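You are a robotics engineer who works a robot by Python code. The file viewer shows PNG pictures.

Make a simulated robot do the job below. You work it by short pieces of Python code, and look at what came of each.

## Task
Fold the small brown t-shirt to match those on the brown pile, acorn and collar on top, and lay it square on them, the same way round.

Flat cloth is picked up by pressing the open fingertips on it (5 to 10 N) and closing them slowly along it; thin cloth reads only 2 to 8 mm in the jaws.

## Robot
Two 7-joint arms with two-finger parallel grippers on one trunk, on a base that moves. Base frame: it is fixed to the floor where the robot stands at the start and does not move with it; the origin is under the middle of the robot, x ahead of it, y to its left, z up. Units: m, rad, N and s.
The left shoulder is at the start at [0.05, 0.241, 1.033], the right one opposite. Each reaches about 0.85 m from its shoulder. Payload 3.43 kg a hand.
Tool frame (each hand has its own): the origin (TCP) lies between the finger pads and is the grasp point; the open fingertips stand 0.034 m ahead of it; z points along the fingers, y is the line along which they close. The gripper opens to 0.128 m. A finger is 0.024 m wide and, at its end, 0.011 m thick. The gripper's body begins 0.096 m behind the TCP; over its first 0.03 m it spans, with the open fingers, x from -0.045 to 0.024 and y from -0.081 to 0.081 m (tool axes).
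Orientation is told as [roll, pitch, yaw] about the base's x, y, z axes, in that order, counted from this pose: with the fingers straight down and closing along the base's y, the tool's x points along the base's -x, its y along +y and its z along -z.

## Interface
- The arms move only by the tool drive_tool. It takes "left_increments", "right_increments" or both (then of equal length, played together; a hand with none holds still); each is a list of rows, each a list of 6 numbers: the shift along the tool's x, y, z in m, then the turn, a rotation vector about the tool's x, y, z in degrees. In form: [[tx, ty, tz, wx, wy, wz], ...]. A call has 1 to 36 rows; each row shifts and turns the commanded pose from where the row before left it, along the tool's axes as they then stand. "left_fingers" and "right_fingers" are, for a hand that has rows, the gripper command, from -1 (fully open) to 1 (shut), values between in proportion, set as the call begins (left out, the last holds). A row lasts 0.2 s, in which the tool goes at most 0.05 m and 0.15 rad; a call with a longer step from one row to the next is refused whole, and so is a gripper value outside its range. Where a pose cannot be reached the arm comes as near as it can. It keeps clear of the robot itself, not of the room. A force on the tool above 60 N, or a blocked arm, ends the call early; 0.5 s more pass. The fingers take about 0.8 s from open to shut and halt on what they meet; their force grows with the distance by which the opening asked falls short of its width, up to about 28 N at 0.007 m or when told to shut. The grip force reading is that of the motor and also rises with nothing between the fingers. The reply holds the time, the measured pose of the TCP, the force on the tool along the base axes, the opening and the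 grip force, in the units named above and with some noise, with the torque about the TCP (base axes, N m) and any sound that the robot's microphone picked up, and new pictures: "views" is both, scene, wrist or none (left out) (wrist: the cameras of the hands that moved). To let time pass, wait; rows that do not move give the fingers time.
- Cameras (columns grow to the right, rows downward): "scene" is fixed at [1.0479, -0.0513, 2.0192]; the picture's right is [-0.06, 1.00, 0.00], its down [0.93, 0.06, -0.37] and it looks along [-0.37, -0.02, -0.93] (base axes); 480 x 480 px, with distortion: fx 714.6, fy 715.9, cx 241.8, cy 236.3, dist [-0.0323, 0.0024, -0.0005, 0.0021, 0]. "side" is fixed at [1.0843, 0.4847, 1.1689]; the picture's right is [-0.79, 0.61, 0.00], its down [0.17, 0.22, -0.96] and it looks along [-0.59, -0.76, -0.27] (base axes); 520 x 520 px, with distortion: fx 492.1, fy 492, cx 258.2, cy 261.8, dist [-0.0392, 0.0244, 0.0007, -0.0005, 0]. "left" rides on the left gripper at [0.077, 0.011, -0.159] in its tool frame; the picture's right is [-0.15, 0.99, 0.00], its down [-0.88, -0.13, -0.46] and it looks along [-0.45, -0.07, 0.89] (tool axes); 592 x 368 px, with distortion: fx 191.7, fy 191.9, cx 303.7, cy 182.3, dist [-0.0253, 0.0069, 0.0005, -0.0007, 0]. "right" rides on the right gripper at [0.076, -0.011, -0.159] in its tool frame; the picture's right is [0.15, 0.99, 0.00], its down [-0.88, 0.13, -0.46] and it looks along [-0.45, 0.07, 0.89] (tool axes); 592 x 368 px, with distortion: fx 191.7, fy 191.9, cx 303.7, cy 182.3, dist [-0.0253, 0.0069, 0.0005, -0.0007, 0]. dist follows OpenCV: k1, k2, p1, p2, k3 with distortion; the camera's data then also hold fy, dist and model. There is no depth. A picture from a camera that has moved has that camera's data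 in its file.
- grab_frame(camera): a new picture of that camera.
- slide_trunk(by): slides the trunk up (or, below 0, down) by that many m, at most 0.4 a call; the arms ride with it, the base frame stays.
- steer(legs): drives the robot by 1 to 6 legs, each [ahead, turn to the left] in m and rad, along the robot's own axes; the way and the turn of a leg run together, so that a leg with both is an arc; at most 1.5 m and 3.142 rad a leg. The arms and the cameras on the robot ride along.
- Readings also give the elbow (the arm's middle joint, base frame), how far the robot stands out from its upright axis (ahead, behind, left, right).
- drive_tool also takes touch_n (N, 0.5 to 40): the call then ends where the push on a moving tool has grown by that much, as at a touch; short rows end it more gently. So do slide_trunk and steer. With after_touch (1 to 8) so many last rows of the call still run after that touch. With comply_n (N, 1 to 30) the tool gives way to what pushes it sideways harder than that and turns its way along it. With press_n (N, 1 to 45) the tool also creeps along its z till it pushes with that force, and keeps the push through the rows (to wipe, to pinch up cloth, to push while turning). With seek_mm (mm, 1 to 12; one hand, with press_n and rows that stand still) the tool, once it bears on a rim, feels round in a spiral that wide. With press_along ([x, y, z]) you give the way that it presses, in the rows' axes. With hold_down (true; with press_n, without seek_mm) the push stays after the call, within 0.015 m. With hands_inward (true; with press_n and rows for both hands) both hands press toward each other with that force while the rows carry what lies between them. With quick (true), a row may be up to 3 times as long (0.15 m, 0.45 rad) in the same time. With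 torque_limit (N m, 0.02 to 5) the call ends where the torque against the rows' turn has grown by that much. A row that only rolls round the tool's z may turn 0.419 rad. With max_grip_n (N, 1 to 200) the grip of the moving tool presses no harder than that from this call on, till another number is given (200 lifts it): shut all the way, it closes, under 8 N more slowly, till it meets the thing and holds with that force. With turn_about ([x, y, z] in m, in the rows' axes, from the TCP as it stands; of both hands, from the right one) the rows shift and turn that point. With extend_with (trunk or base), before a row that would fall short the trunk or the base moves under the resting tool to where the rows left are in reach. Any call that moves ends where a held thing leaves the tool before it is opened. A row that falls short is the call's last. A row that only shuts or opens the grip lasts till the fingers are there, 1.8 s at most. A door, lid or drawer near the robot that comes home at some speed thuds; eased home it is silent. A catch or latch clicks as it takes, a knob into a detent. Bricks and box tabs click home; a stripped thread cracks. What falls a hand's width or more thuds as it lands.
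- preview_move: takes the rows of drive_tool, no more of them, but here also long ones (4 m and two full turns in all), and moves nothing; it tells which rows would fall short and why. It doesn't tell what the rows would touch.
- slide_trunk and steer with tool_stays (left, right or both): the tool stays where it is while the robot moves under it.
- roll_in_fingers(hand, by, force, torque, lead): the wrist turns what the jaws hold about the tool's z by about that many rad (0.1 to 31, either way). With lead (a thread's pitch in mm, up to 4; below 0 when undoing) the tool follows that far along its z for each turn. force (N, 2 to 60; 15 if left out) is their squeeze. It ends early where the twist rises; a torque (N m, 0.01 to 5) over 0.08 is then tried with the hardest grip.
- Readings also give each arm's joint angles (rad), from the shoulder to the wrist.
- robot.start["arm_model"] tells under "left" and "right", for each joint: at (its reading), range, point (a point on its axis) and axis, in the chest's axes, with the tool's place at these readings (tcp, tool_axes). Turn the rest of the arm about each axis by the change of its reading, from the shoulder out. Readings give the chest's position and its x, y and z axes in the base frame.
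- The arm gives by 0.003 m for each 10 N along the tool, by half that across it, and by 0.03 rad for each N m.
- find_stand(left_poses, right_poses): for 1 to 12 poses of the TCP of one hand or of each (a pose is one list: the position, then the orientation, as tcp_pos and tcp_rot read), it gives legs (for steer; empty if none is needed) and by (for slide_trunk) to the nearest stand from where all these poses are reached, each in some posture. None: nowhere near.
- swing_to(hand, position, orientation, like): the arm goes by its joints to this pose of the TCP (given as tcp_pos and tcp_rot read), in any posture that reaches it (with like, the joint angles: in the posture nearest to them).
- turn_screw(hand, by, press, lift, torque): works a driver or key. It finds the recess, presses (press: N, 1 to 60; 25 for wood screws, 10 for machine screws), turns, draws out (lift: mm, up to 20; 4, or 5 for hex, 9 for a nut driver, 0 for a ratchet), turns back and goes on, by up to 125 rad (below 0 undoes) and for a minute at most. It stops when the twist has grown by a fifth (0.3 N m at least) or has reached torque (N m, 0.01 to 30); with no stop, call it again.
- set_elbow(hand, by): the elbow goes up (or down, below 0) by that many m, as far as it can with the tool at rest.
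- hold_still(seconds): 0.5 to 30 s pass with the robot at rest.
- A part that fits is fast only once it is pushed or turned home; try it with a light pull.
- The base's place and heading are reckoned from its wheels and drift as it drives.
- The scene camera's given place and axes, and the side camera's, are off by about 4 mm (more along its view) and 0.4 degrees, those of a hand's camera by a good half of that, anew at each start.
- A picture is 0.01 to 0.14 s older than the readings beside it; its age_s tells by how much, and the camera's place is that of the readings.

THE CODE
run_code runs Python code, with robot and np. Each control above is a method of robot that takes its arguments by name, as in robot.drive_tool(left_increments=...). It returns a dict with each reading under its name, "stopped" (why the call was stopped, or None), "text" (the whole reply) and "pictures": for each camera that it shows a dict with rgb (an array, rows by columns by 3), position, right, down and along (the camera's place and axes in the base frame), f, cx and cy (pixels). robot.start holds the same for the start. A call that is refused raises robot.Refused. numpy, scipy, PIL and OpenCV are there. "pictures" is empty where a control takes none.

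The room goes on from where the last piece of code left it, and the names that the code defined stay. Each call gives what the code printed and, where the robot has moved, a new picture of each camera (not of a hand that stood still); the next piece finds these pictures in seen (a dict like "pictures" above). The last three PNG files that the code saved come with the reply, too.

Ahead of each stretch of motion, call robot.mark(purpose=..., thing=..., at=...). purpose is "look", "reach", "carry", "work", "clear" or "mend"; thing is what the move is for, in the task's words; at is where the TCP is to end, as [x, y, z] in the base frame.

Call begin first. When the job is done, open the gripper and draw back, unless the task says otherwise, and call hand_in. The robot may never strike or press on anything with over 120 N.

Request:
begin()

```text
The code runs in /workdir/runs/start0.
t: 0.0
left_tcp_pos: [0.3684, 0.0565, 1.0787]
left_tcp_rot: [0.0, 0.0, 0.0]
left_force: [0.0, 0.0, 0.0]
left_moment: [0.0, 0.0, 0.0]
left_finger_gap: 0.128
left_gripper_force: 0.1
left_joint angles: [2.438, 0.339, -1.761, 1.553, -0.761, 1.71, -1.95]
left_elbow: [0.246, 0.326, 1.259]
right_tcp_pos: [0.3829, -0.2678, 1.076]
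right_tcp_rot: [0.0, -0.002, -0.002]
right_force: [0.0, 0.0, 0.0]
right_moment: [0.0, 0.0, 0.0]
right_finger_gap: 0.128
right_gripper_force: 0.0
right_joint angles: [-0.326, 2.412, 0.789, 1.689, -0.747, 1.707, -2.484]
right_elbow: [0.14, -0.437, 1.256]
trunk travel left (down, up): [-0.204, 0.197]
robot x, y, heading: [-0.0018, -0.0004, -0.004]
stands out: [0.43, 0.28, 0.39, 0.51]
chest position: [0.0, -0.0, 1.0331]
chest axes: [[1.0, 0.0, 0.0], [0.0, 1.0, 0.0], [0.0, 0.0, 1.0]]
at 0 s; pictures: scene, right, left, side
```

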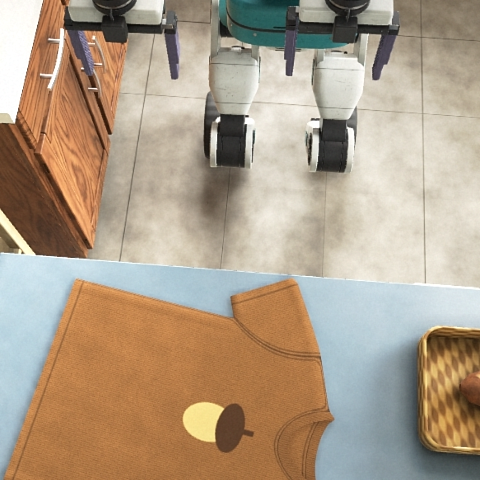

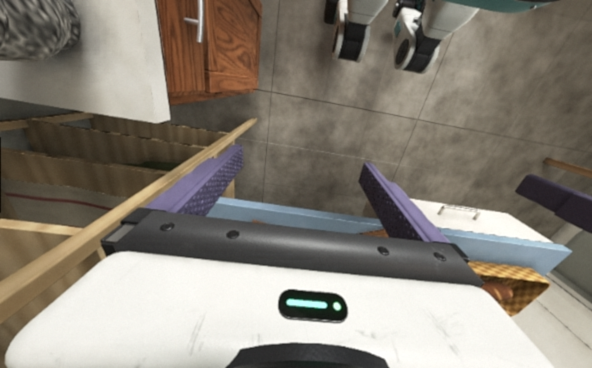

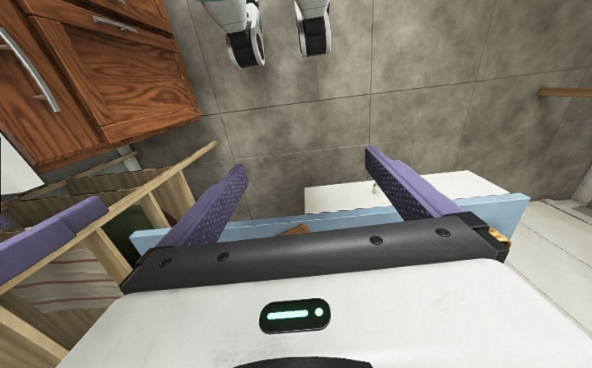

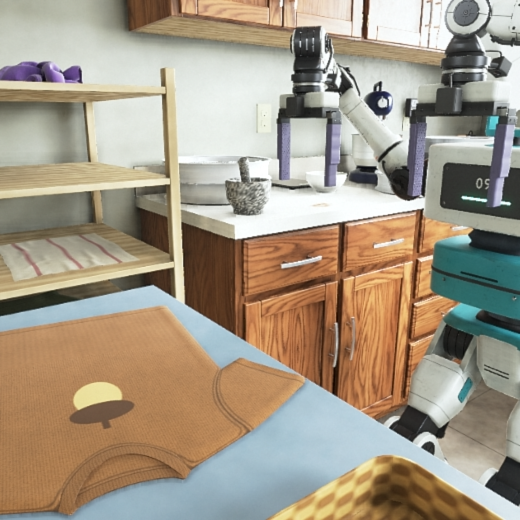

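```python
import cv2, json
from PIL import Image
print(robot.start.keys())
for k,p in robot.start['pictures'].items():
    print(k,{a:b for a,b in p.items() if a!='rgb'})
print(robot.start['arm_model'])
def sv(name,img,s=2):
    im=cv2.resize(img,None,fx=s,fy=s,interpolation=cv2.INTER_CUBIC)
    Image.fromarray(im).save(name)
P0=robot.start['pictures']
sv('a.png',P0['scene']['rgb']);sv('b.png',P0['side']['rgb']);sv('c.png',P0['right']['rgb'])
```

```text
dict_keys(['stopped', 'text', 't', 'left_tcp_pos', 'left_tcp_rot', 'left_force', 'left_moment', 'left_finger_gap', 'left_gripper_force', 'left_joint angles', 'left_elbow', 'right_tcp_pos', 'right_tcp_rot', 'right_force', 'right_moment', 'right_finger_gap', 'right_gripper_force', 'right_joint angles', 'right_elbow', 'trunk travel left (down, up)', 'robot x, y, heading', 'stands out', 'chest position', 'chest axes', 'pictures', 'arm_model'])
scene {'position': array([ 1.0479, -0.0513,  2.0192]), 'right': array([-0.0643,  0.9979,  0.    ]), 'down': array([ 0.9257,  0.0597, -0.3734]), 'along': array([-0.3726, -0.024 , -0.9277]), 'f': 714.6, 'cx': 241.8, 'cy': 236.3, 'fy': 715.9, 'dist': array([-0.0323,  0.0024, -0.0005,  0.0021,  0.    ]), 'model': 'radial', 'age_s': 0.029}
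right {'position': array([ 0.307 , -0.2786,  1.2352]), 'right': array([-1.427e-01,  9.897e-01,  9.000e-04]), 'down': array([0.88  , 0.1265, 0.4577]), 'along': array([ 0.4529,  0.0661, -0.8891]), 'f': 191.7, 'cx': 303.7, 'cy': 182.3, 'fy': 191.9, 'dist': array([-0.0253,  0.0069,  0.0005, -0.0007,  0.    ]), 'model': 'radial', 'age_s': 0.024}
left {'position': array([0.291 , 0.0684, 1.2379]), 'right': array([0.1481, 0.9889, 0.0012]), 'down': array([ 0.8797, -0.1323,  0.4568]), 'along': array([ 0.4519, -0.0666, -0.8896]), 'f': 191.7, 'cx': 303.7, 'cy': 182.3, 'fy': 191.9, 'dist': array([-0.0253,  0.0069,  0.0005, -0.0007,  0.    ]), 'model': 'radial', 'age_s': 0.035}
side {'position': array([1.0843, 0.4847, 1.1689]), 'right': array([-0.7925,  0.6099,  0.    ]), 'down': array([ 0.1662,  0.2159, -0.9622]), 'along': array([-0.5869, -0.7625, -0.2725]), 'f': 492.1, 'cx': 258.2, 'cy': 261.8, 'fy': 492.0, 'dist': array([-0.0392,  0.0244,  0.0007, -0.0005,  0.    ]), 'model': 'radial', 'age_s': 0.019}
{'left': {'at': [2.43805, 0.33842, -1.76121, 1.55264, -0.76184, 1.71007, -1.94901], 'range': [[-1.15192, 2.96706], [-0.40143, 2.56563], [-2.56563, 2.56563], [0.03491, 2.51327], [-2.86234, 2.86234], [-2.00713, 2.00713], [-3.00197, 3.00197]], 'point': [[0.05, 0.1767, 0.0], [0.05, 0.2411, 0.0], [0.1067, 0.272, 0.0669], [0.2463, 0.3255, 0.2255], [0.2935, 0.2442, 0.2532], [0.3682, 0.0565, 0.2816], [0.3682, 0.0565, 0.2266]], 'axis': [[0.0, -1.0, 0.0], [-0.7626, 0.0, 0.6469], [-0.6102, -0.332, -0.7194], [0.7082, 0.1786, -0.6831], [-0.3663, 0.9201, -0.1392], [0.9291, 0.3699, 0.0006], [-0.0007, 0.0001, 1.0]], 'slides': [False, False, False, False, False, False, False], 'tcp': [0.3684, 0.0565, 0.0456], 'tool_axes': [[-1.0, -0.0007, -0.0007], [-0.0007, 1.0, -0.0001], [0.0007, -0.0001, -1.0]]}, 'right':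 {'at': [-0.32655, 2.4117, 0.78924, 1.69, -0.74683, 1.70711, -2.48378], 'range': [[-1.15192, 2.96706], [-0.40143, 2.56563], [-2.56563, 2.56563], [0.03491, 2.51327], [-2.86234, 2.86234], [-2.00713, 2.00713], [-3.00197, 3.00197]], 'point': [[0.05, -0.1768, 0.0], [0.05, -0.2412, 0.0], [0.0722, -0.3032, 0.0656], [0.1405, -0.4373, 0.2233], [0.2225, -0.3912, 0.251], [0.3826, -0.2679, 0.2789], [0.3827, -0.2679, 0.2239]], 'axis': [[0.0, -1.0, 0.0], [-0.9472, 0.0, 0.3207], [0.239, -0.6667, 0.7059], [-0.5217, 0.525, 0.6725], [0.7847, 0.6045, 0.1368], [-0.6102, 0.7922, -0.0005], [0.0011, 0.0001, -1.0]], 'slides': [False, False, False, False, False, False, False], 'tcp': [0.3828, -0.2679, 0.0429], 'tool_axes': [[-1.0, 0.0015, -0.0011], [0.0015, 1.0, 0.0001], [0.0011, 0.0001, -1.0]]}}
at 0 s; pictures: a.png, b.png, c.png
```

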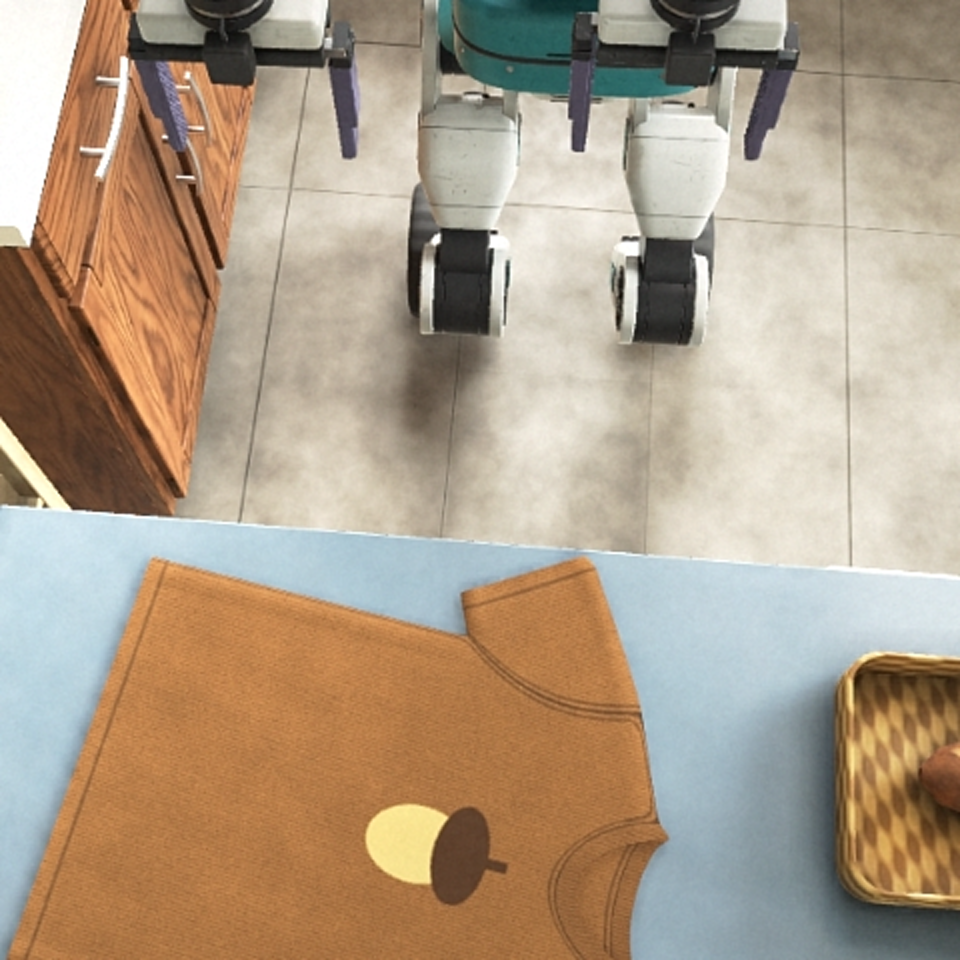

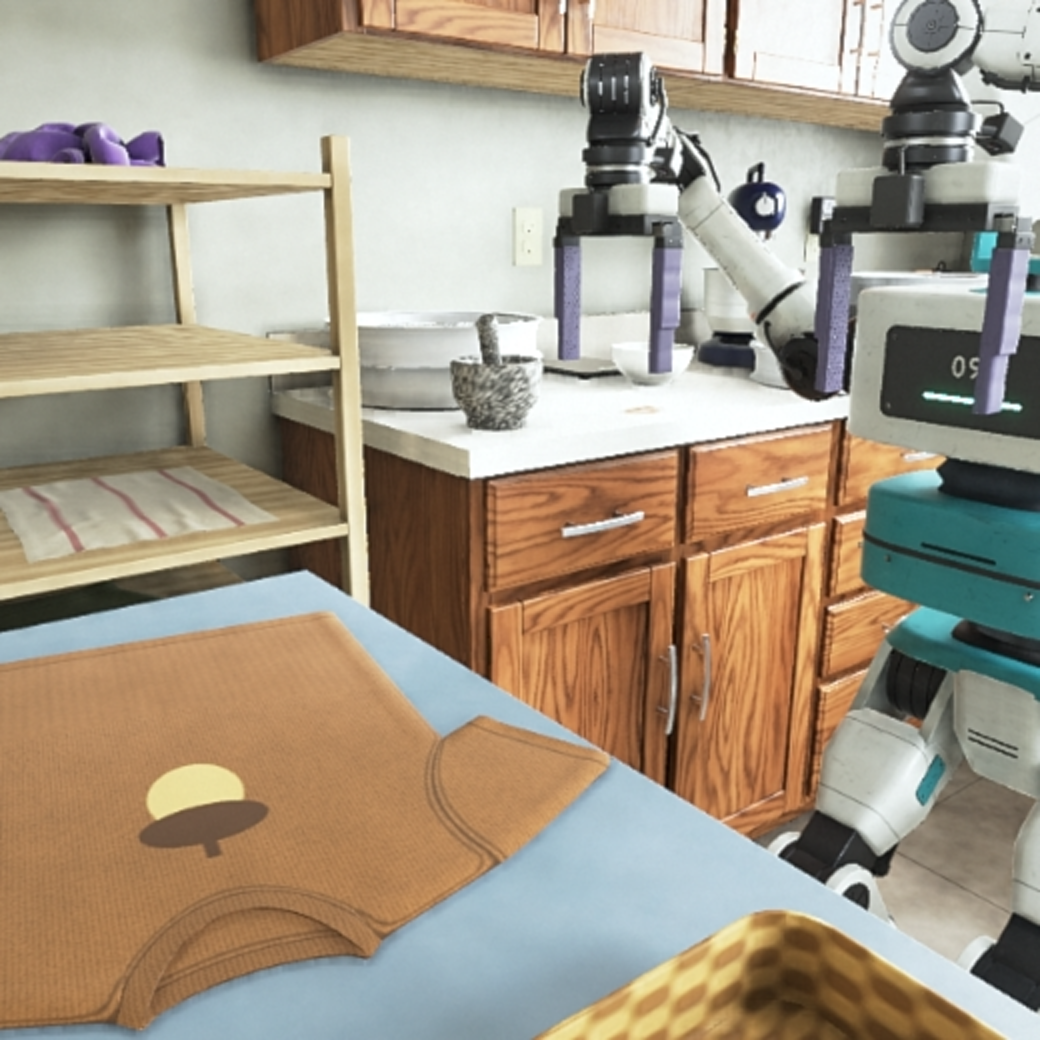

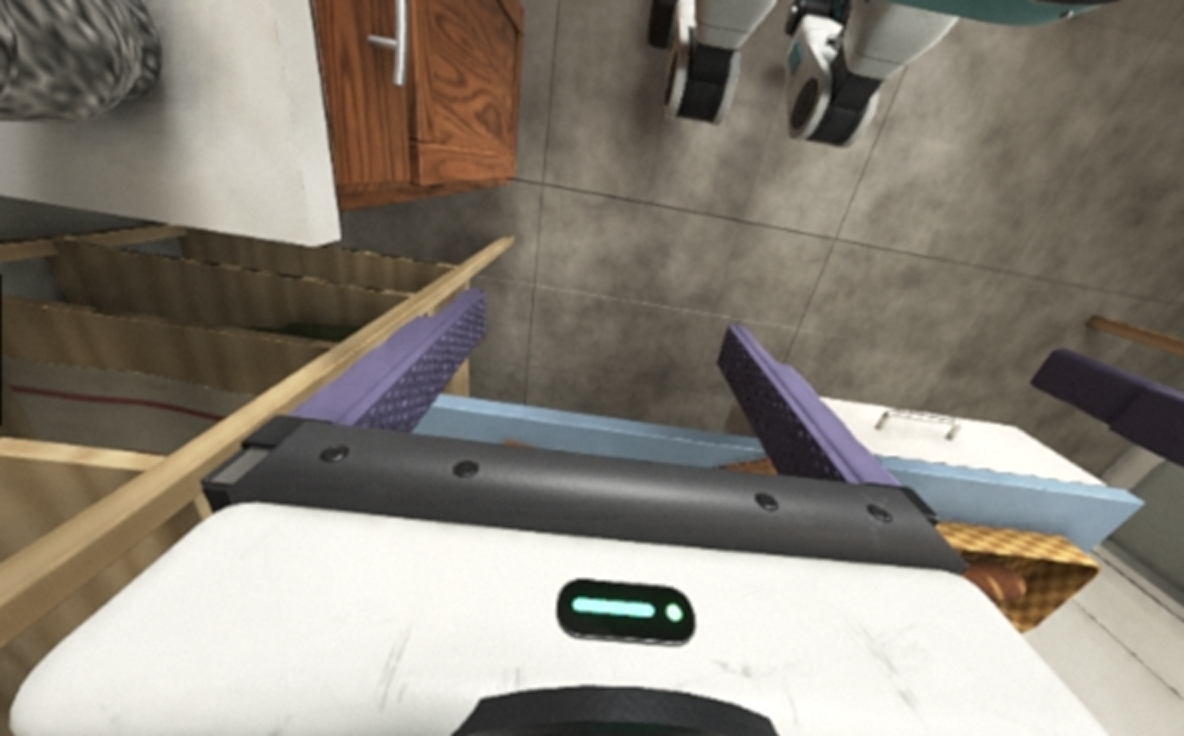

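```python
def KD(p):
    K=np.array([[p['f'],0,p['cx']],[0,p.get('fy',p['f']),p['cy']],[0,0,1.]]);return K,np.array(p.get('dist',np.zeros(5)),float)
def ray(p,u,v):
    K,D=KD(p)
    n=cv2.undistortPoints(np.array([[[u,v]]],float),K,D)[0,0]
    d=n[0]*np.array(p['right'])+n[1]*np.array(p['down'])+np.array(p['along'])
    return np.array(p['position']),d/np.linalg.norm(d)
def onz(p,u,v,z):
    o,d=ray(p,u,v);return o+d*(z-o[2])/d[2]
def tri(*obs):
    A=np.zeros((3,3));b=np.zeros(3);rs=[]
    for p,u,v in obs:
        o,d=ray(p,u,v);M=np.eye(3)-np.outer(d,d);A+=M;b+=M@o;rs.append((o,M))
    x=np.linalg.solve(A,b);return x,[round(float(np.linalg.norm(M@(x-o))),4) for o,M in rs]
def proj(p,X):
    X=np.atleast_2d(np.array(X,float))-np.array(p['position'])
    c=np.stack([X@np.array(p['right']),X@np.array(p['down']),X@np.array(p['along'])],1)
    K,D=KD(p)
    uv=cv2.projectPoints(c,np.zeros(3),np.zeros(3),K,D)[0][:,0]
    return uv,c[:,2]
def ortho(p,z,x0,x1,y0,y1,res=0.001,grid=0.05):
    # picture: up = +x, left = +y (as the robot sees it)
    xs=np.arange(x1,x0,-res);ys=np.arange(y1,y0,-res)
    XX,YY=np.meshgrid(xs,ys,indexing='ij')
    X=np.stack([XX.ravel(),YY.ravel(),np.full(XX.size,z)],1)-np.array(p['position'])
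    c=np.stack([X@np.array(p['right']),X@np.array(p['down']),X@np.array(p['along'])],1)
    K,D=KD(p)
    zz=np.maximum(c[:,2],1e-6)
    x=c[:,0]/zz;y=c[:,1]/zz;r2=x*x+y*y
    k=1+D[0]*r2+D[1]*r2*r2
    xd=x*k+2*D[2]*x*y+D[3]*(r2+2*x*x);yd=y*k+D[2]*(r2+2*y*y)+2*D[3]*x*y
    u=K[0,0]*xd+K[0,2];v=K[1,1]*yd+K[1,2]
    bad=(c[:,2]<=0.01)|(r2>5);u[bad]=-10
    im=cv2.remap(p['rgb'],u.reshape(XX.shape).astype(np.float32),v.reshape(XX.shape).astype(np.float32),cv2.INTER_CUBIC)
    im=np.ascontiguousarray(im)
    if grid:
        ov=im.copy()
        for gx in np.arange(np.ceil(x0/grid)*grid,x1,grid):
            r=int(round((x1-gx)/res));cv2.line(ov,(0,r),(im.shape[1],r),(0,255,255),1)
        for gy in np.arange(np.ceil(y0/grid)*grid,y1,grid):
            cc=int(round((y1-gy)/res));cv2.line(ov,(cc,0),(cc,im.shape[0]),(0,255,255),1)
        im=cv2.addWeighted(ov,0.35,im,0.65,0)
        for gx in np.arange(np.ceil(x0/grid)*grid,x1,grid):
            r=int(round((x1-gx)/res));cv2.putText(im,'%.2f'%gx,(2,r-2),0,0.4,(255,0,0),1)
        for gy in np.arange(np.ceil(y0/grid)*grid,y1,grid):
            cc=int(round((y1-gy)/res));cv2.putText(im,'%.2f'%gy,(cc+2,12),0,0.4,(255,0,0),1)
    return im
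S=P0['scene'];D=P0['side']
for n,a,b in [('hem near',(152,558),(331,612)),('armpit',(467,636),(440,740)),('sl low',(462,592),(478,716)),('sl up',(588,556),(610,757)),('collar',(668,838),(374,956)),('stem',(505,868),(213,856)),('shoulder seam',(641,714),(503,860))]:
    print(n,tri((S,a[0]/2-.25,a[1]/2-.25),(D,b[0]/2-.25,b[1]/2-.25)))
```

```text
hem near (array([ 0.6627137 , -0.37327302,  0.81058562]), [0.0003, 0.0003])
armpit (array([ 0.71581796, -0.08836884,  0.80527359]), [0.0014, 0.0014])
sl low (array([ 0.67664933, -0.09492632,  0.81047604]), [0.0003, 0.0003])
sl up (array([0.63569356, 0.01467664, 0.80868981]), [0.0006, 0.0006])
collar (array([0.8768389 , 0.09072528, 0.8054958 ]), [0.0002, 0.0002])
stem (array([ 0.91162191, -0.0435066 ,  0.80874918]), [0.0017, 0.0017])
shoulder seam (array([0.77356139, 0.06600996, 0.80737696]), [0.0007, 0.0007])
at 0 s; pictures: none, as the robot has not moved
```

```python
Image.fromarray(ortho(S,0.807,0.5,1.3,-0.7,0.6,0.00125)).save('a.png')
Image.fromarray(ortho(D,0.807,0.5,1.3,-0.7,0.6,0.00125)).save('b.png')
Image.fromarray(ortho(P0['right'],0.807,0.3,1.3,-0.9,0.9,0.002,0.1)).save('c.png')
```

```text
at 0 s; pictures: a.png, b.png, c.png
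```

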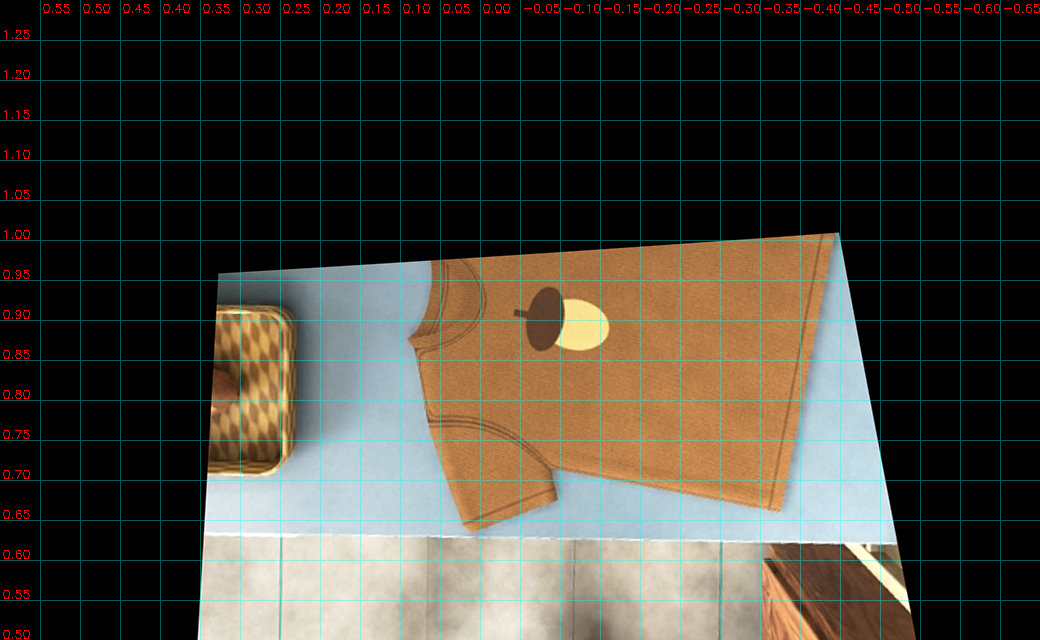

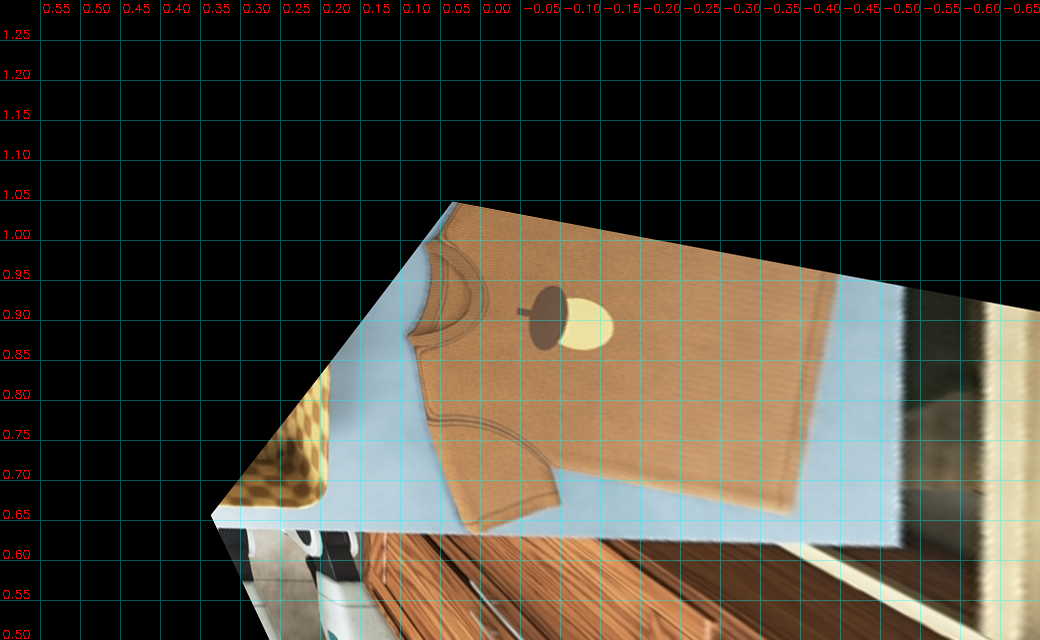

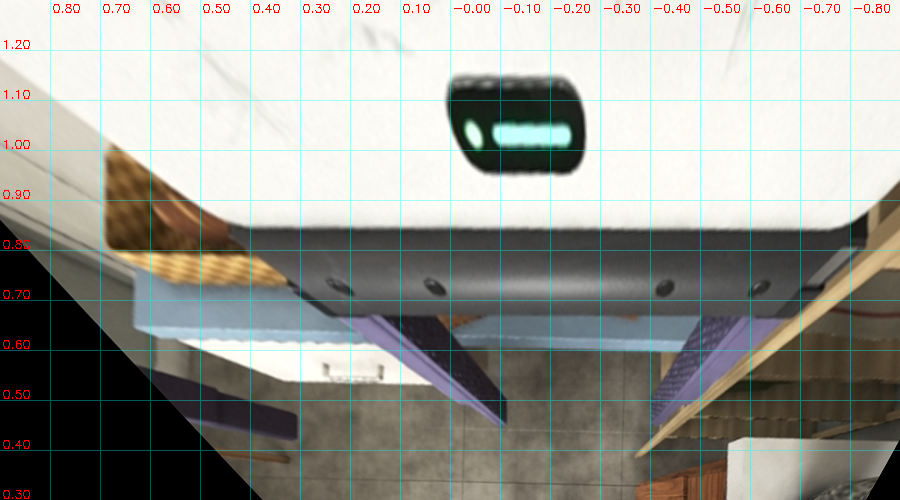

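```python
from scipy.spatial.transform import Rotation as Rot, Slerp
R0=np.diag([-1.,1,-1])
def Rof(rpy): return Rot.from_euler('xyz',rpy).as_matrix()@R0
def rpyof(R): return Rot.from_matrix(R@R0.T).as_euler('xyz')
def Rd(r=0,p=0,y=0): return Rof(np.radians([r,p,y]))
last=robot.start
def pose(h,r=None):
    r=r or last
    return np.array(r[h+'_tcp_pos'],float),Rof(r[h+'_tcp_rot'])
def rows_from(p0,R0_,poses):
    rows=[];p,R=p0,R0_
    for q,Q in poses:
        t=R.T@(np.array(q)-p);w=Rot.from_matrix(R.T@Q).as_rotvec()
        rows.append([float(a) for a in list(t)+list(np.degrees(w))]);p,R=np.array(q),Q
    return rows
def nsteps(p0,Ra,p1,Rb,ds=0.04,da=0.13):
    return max(1,int(np.ceil(max(np.linalg.norm(np.array(p1)-p0)/ds,Rot.from_matrix(Ra.T@Rb).magnitude()/da))))
def seg(p0,Ra,p1,Rb,n):
    sl=Slerp([0,1],Rot.from_matrix([Ra,Rb]))
    return [(p0+(np.array(p1)-p0)*(i+1)/n,sl((i+1)/n).as_matrix()) for i in range(n)]
def plan(way,ds=0.04,da=0.13,start=None):
    # way: dict hand -> list of (pos,R), equal lengths
    cur={h:(start[h] if start else pose(h)) for h in way};out={h:[] for h in way};st=dict(cur)
    for i in range(len(next(iter(way.values())))):
        n=max(nsteps(*cur[h],*way[h][i],ds,da) for h in way)
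        for h in way:
            out[h]+=seg(*cur[h],np.array(way[h][i][0],float),way[h][i][1],n);cur[h]=(np.array(way[h][i][0],float),way[h][i][1])
    return {h+'_increments':rows_from(*st[h],out[h]) for h in way}
def show(r):
    for h in('left','right'):
        print(h,np.round(r[h+'_tcp_pos'],4),np.round(np.degrees(r[h+'_tcp_rot']),1),'F',r[h+'_force'],'gap',r[h+'_finger_gap'],'gf',r[h+'_gripper_force'],'elb',r[h+'_elbow'])
    print('t',r['t'],'stopped',r['stopped'],'base',r['robot x, y, heading'],'chest',r['chest position'])
def go(way,ds=0.04,da=0.13,**kw):
    global last
    last=robot.drive_tool(**plan(way,ds,da),**kw);show(last);return last
# obstacles
print('wheel front',onz(S,230,166,0.08),onz(S,328,171,0.08))
print('post',tri((P0['right'],255,119),(P0['left'],216,142)))
print('counter corner',tri((P0['right'],168,121),(D,235,225)))
pl=plan({'left':[([0.55,0.10,1.33],Rd(0,-32,0))]})
print(robot.preview_move(**pl)['text'])
```

```text
wheel front [ 0.04141388 -0.15221294  0.08      ] [0.03930066 0.14594643 0.08      ]
post (array([ 0.5394961 , -0.54828038,  0.00485365]), [0.0012, 0.0012])
counter corner (array([ 0.39517901, -0.49345403,  0.92047094]), [0.0082, 0.0082])
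left hand would fall short: row 7, 8 (row 7: the arm is stretched; short by 0.009 m and 0.017 rad; the last pose is in reach with the trunk moved by 0.1 m; with extend_with the robot looks for a place from which the rows are in reach)
at 0 s; pictures: scene, side
```

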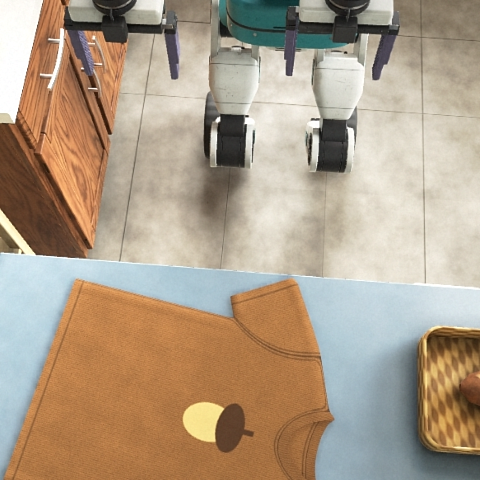

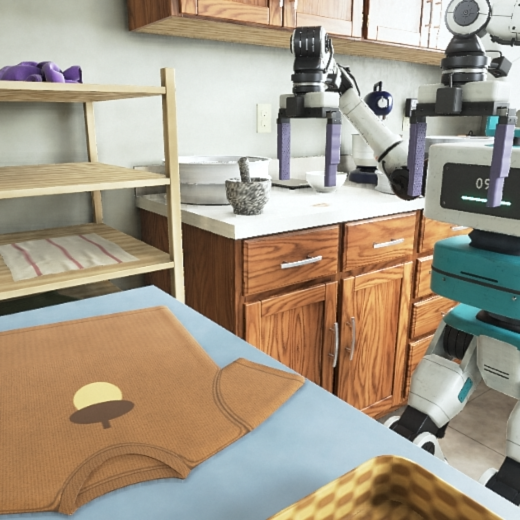

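```python
tgt=[0.56,0.10,1.26]
pl=plan({'left':[(tgt,Rd(0,-36,0))]})
t=robot.preview_move(**pl)['text'];print(t)
if 'short' not in t:
    robot.mark(purpose='look',thing='brown pile',at=tgt)
    r=go({'left':[(tgt,Rd(0,-36,0))]},views='wrist')
    L1=robot.grab_frame(camera='left')['pictures']['left']
    sv('a.png',L1['rgb'],2.5)
    Image.fromarray(ortho(L1,0.807,0.5,1.6,-0.8,0.8,0.0015,0.1)).save('b.png')
```

```text
every row is in reach
left [0.5605 0.0998 1.2602] [  0.  -35.8   0.2] F [0.2, -1.1, 0.1] gap 0.128 gf 0.1 elb [0.239, 0.263, 1.279]
right [ 0.3828 -0.268   1.0759] [ 0.  -0.1 -0.1] F [-0.4, -0.6, -2.0] gap 0.128 gf 0.1 elb [0.14, -0.437, 1.256]
t 1.9 stopped None base [-0.0018, -0.0004, -0.004] chest [0.0, -0.0001, 1.0329]
at 2 s; pictures: scene, left, side, a.png, b.png
```

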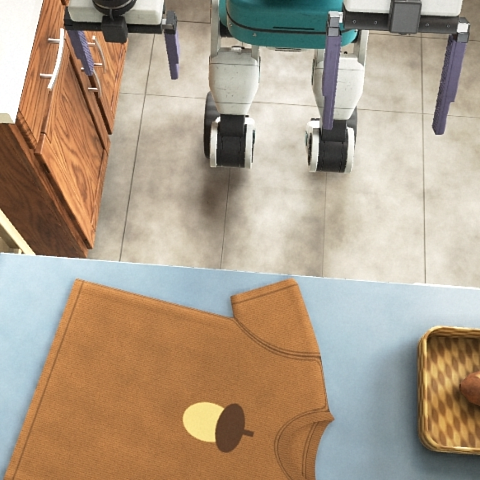

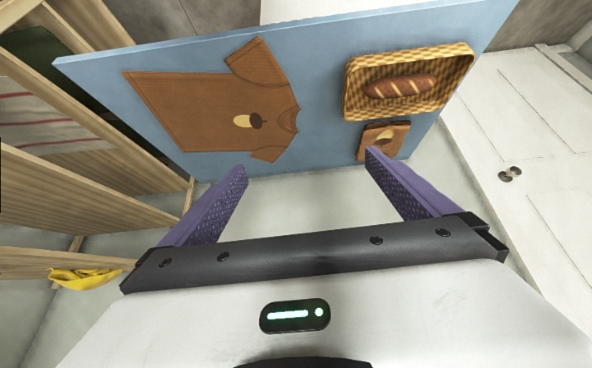

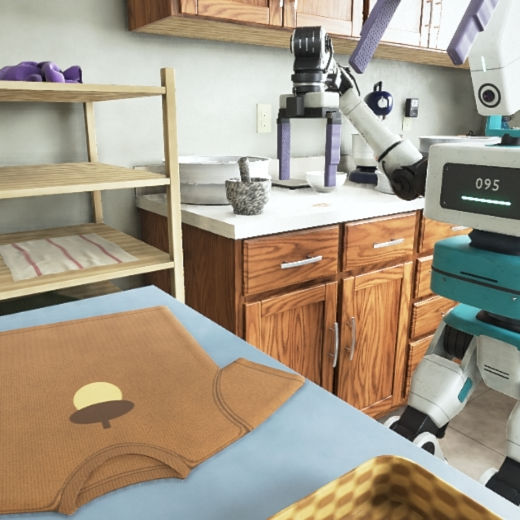

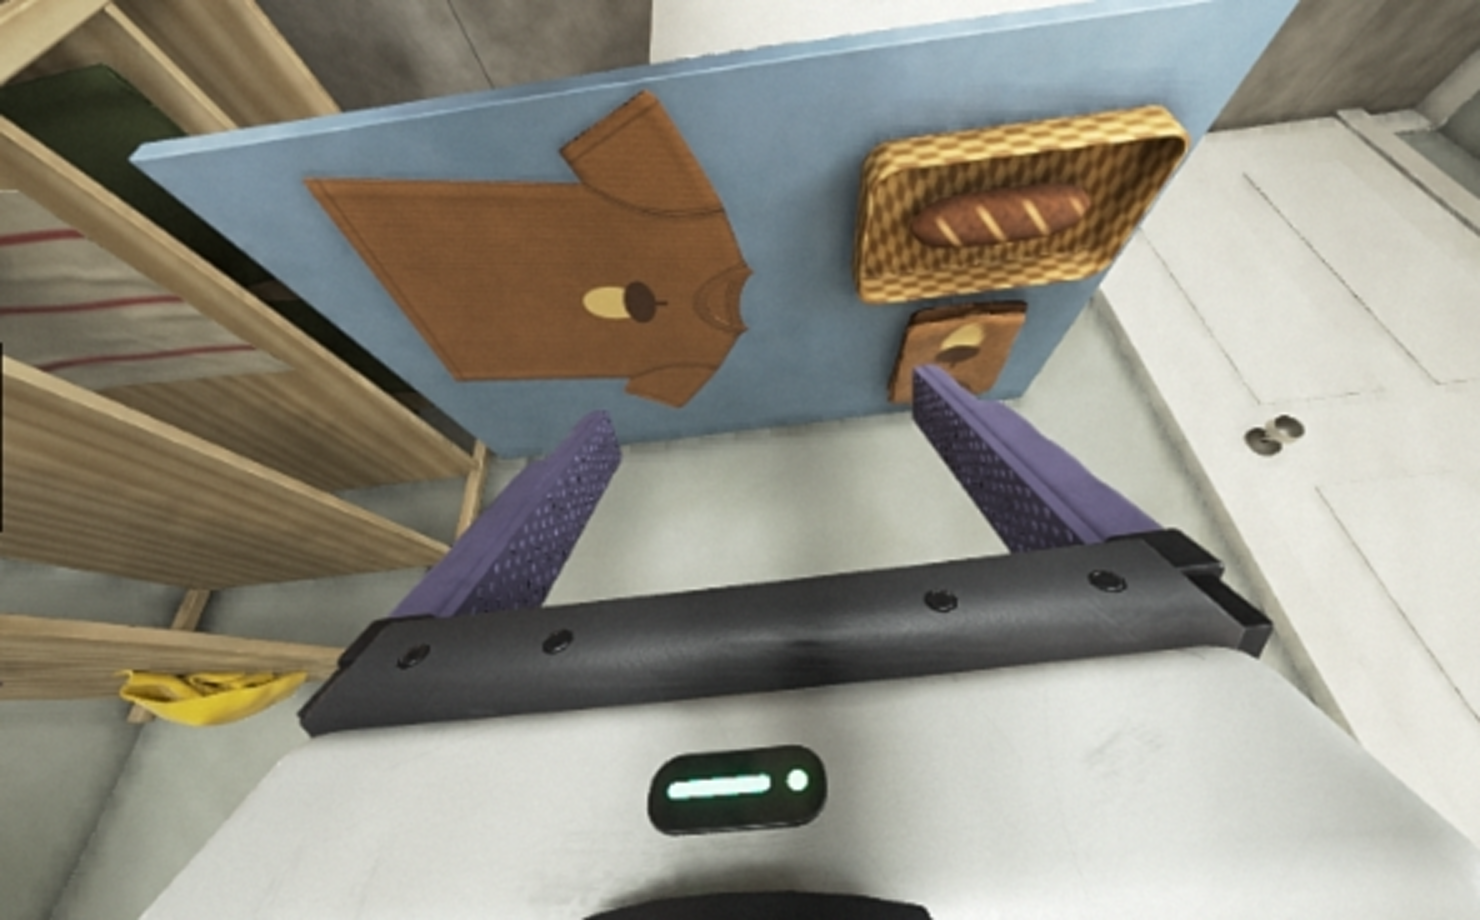

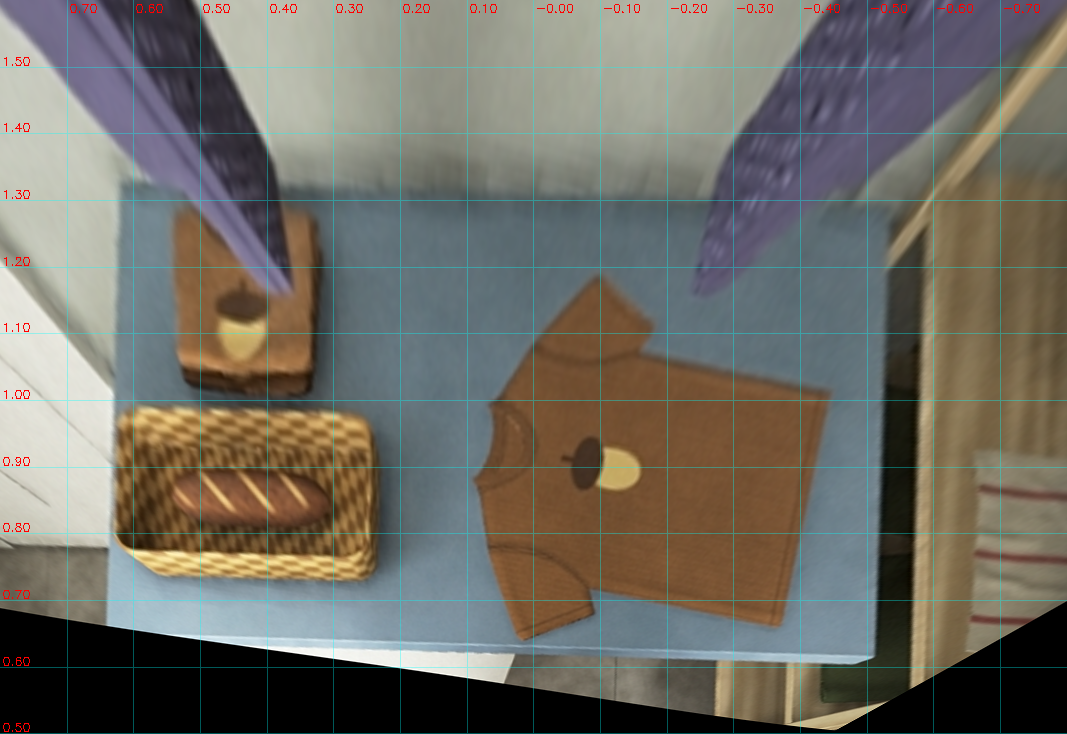

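```python
def crop(name,p,u0,v0,u1,v1,s=8):
    im=cv2.resize(p['rgb'][v0:v1,u0:u1],None,fx=s,fy=s,interpolation=cv2.INTER_CUBIC);Image.fromarray(im).save(name)
def avg(cam,n=6):
    ps=[robot.grab_frame(camera=cam)['pictures'][cam] for i in range(n)]
    p=dict(ps[0]);p['rgb']=np.mean([q['rgb'].astype(float) for q in ps],0).round().astype(np.uint8)
    for k in('position','right','down','along'):p[k]=np.mean([q[k] for q in ps],0)
    return p
L1=avg('left')
crop('a.png',L1,335,100,435,180,10)
def ony(p,u,v,y):
    o,d=ray(p,u,v);return o+d*(y-o[1])/d[1]
for uv in [(168,68),(165,90),(168,181),(171,264),(0,86),(0,190)]:print('shelf',ony(D,*uv,-0.55))
# robot outline: draw x-planes in the side picture
im=cv2.resize(P0['side']['rgb'],None,fx=2,fy=2,interpolation=cv2.INTER_CUBIC)
for x,c in [(0.0,(255,0,0)),(0.1,(0,200,0)),(0.2,(0,0,255))]:
  for z in(0.2,0.4,0.6,0.8,1.0):
    uv,_=proj(D,[[x,-0.15,z],[x,0,z],[x,0.15,z]]);uv=(uv*2).astype(int)
    cv2.polylines(im,[uv],False,c,1);[cv2.circle(im,tuple(q),3,c,-1) for q in uv];cv2.putText(im,str(z),tuple(uv[0]),0,0.4,c)
Image.fromarray(im).save('b.png')
sv('c.png',P0['left']['rgb'],2.5)
```

```text
shelf [ 0.53862709 -0.55        1.28662887]
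shelf [ 0.54839662 -0.55        1.24001494]
shelf [ 0.55143758 -0.55        1.03921294]
shelf [ 0.55417236 -0.55        0.8396076 ]
shelf [ 0.88316107 -0.55        1.23622742]
shelf [ 0.90665442 -0.55        1.04798934]
at 2 s; pictures: a.png, b.png, c.png
```

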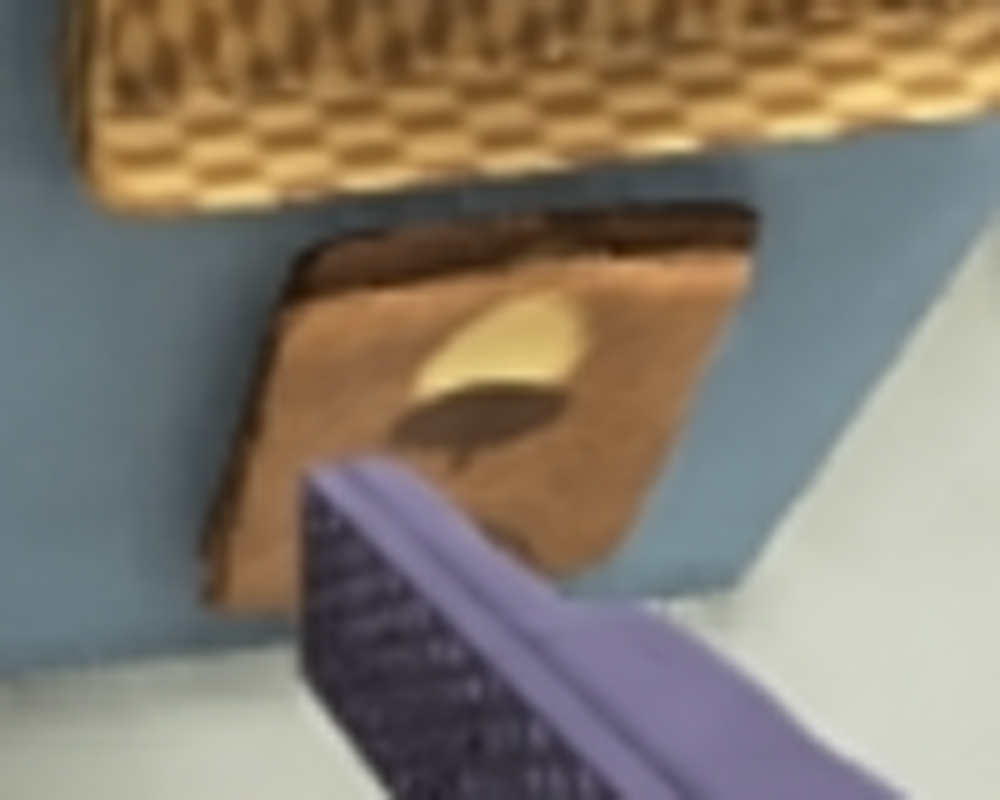

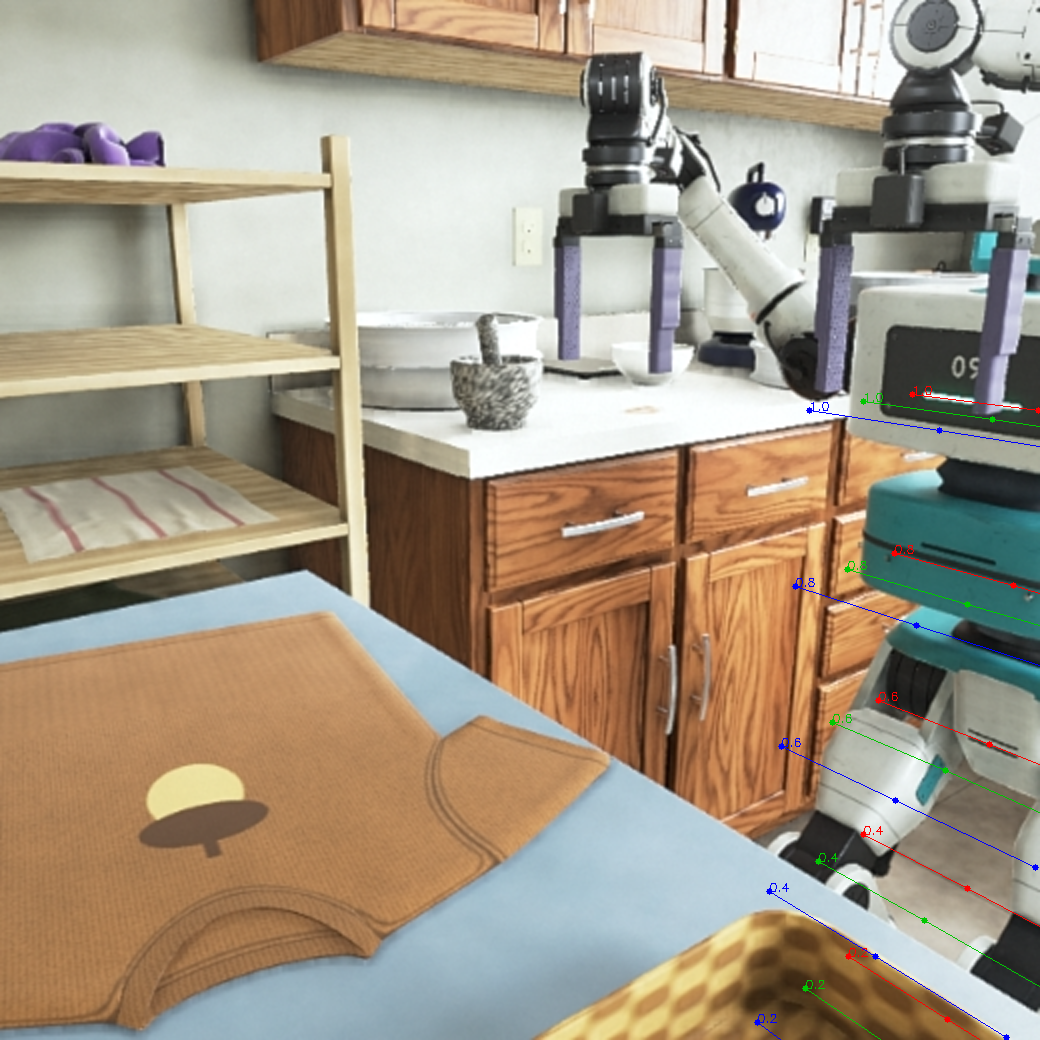

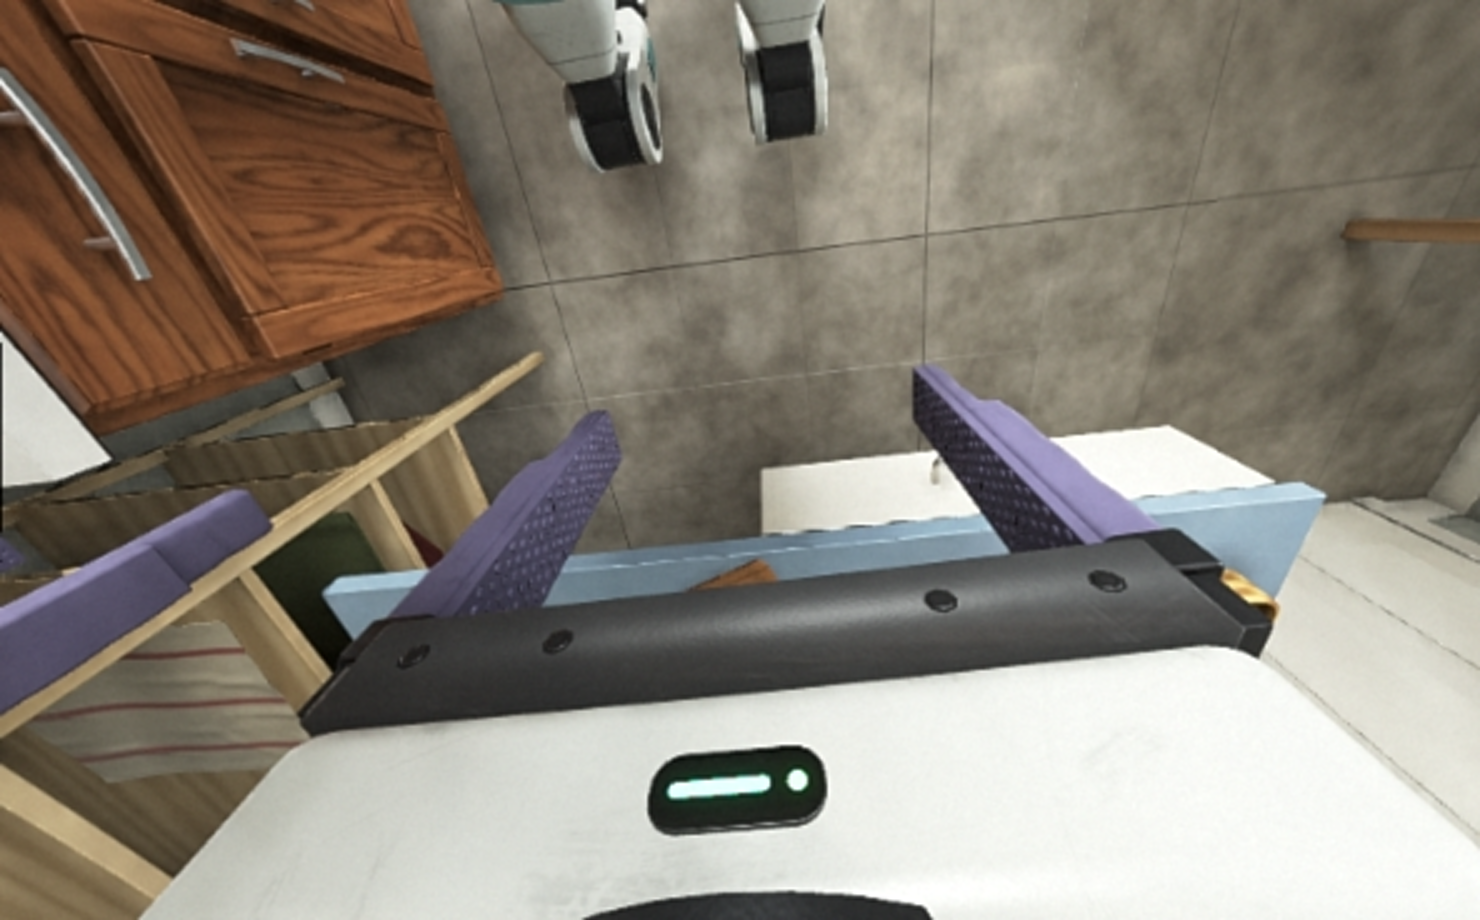

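```python
LL=P0['left'];RR=P0['right']
print('knee R',tri((S,231,165),(LL,620/2.5,166/2.5),(RR,700/2,122/2)))
print('knee L',tri((S,330,170),(LL,790/2.5,137/2.5),(RR,825/2,143/2)))
print('cab floor',onz(LL,762/2.5,468/2.5,0),onz(LL,1168/2.5,427/2.5,0))
print('cab',tri((LL,1168/2.5,427/2.5),(RR,1015/2,428/2)))
print('handle',onz(RR,880/2,420/2,0.5),tri((LL,935/2.5,478/2.5),(RR,879/2,428/2)))
print('table corners',tri((LL,1325/2.5,495/2.5),(RR,1142/2,503/2)),onz(LL,328/2.5,595/2.5,0.805),onz(D,153,285.5,0.805))
for uv in [(270,41),(330,49),(240,30)]:print('teal',[np.round(onz(S,*uv,z),3) for z in(0.74,0.8)])
print(robot.find_stand(left_poses=[[1.02,0.03,0.84,0,0,1.39]],right_poses=[[0.935,-0.41,0.84,0,0,-1.75]])['text'])
```

```text
knee R (array([ 0.20494788, -0.12657245,  0.41009808]), [0.0076, 0.005, 0.0067])
knee L (array([0.20197467, 0.12445393, 0.40235581]), [0.0064, 0.0047, 0.0018])
cab floor [ 0.96105953 -0.02226897  0.        ] [1.00204072 1.14832044 0.        ]
cab (array([0.64819076, 0.61141714, 0.61521195]), [0.0004, 0.0004])
handle [0.73513628 0.43500657 0.5       ] (array([0.63576339, 0.25112061, 0.69482751]), [0.0019, 0.0019])
table corners (array([0.6525899 , 0.64315874, 0.80137742]), [0.0, 0.0]) [ 0.62053511 -0.50930596  0.805     ] [ 0.6173141  -0.52254791  0.805     ]
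teal [array([ 0.075, -0.053,  0.74 ]), array([ 0.12 , -0.053,  0.8  ])]
teal [array([0.087, 0.078, 0.74 ]), array([0.132, 0.071, 0.8  ])]
teal [array([ 0.05, -0.12,  0.74]), array([ 0.096, -0.117,  0.8  ])]
legs: [[0.0, -0.166], [0.4562, 0.0], [0.0, -0.096]]
by: 0.0
at 2 s; pictures: scene, side
```

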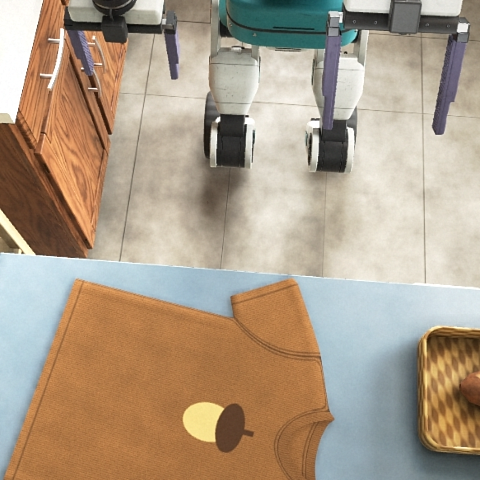

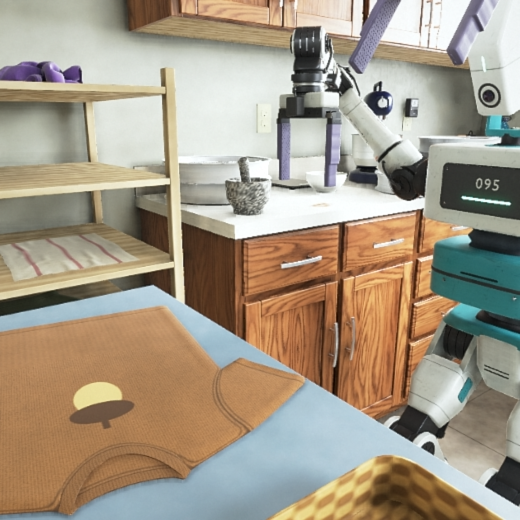

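```python
S1=avg('scene');D1=avg('side')
Image.fromarray(ortho(S1,0.807,0.6,1.05,-0.5,0.15,0.0005)).save('a.png')
Image.fromarray(ortho(L1,0.807,0.6,1.25,-0.5,0.15,0.0006)).save('b.png')
crop('c.png',D1,0,400,260,520,5)
```

```text
at 2 s; pictures: a.png, b.png, c.png
```

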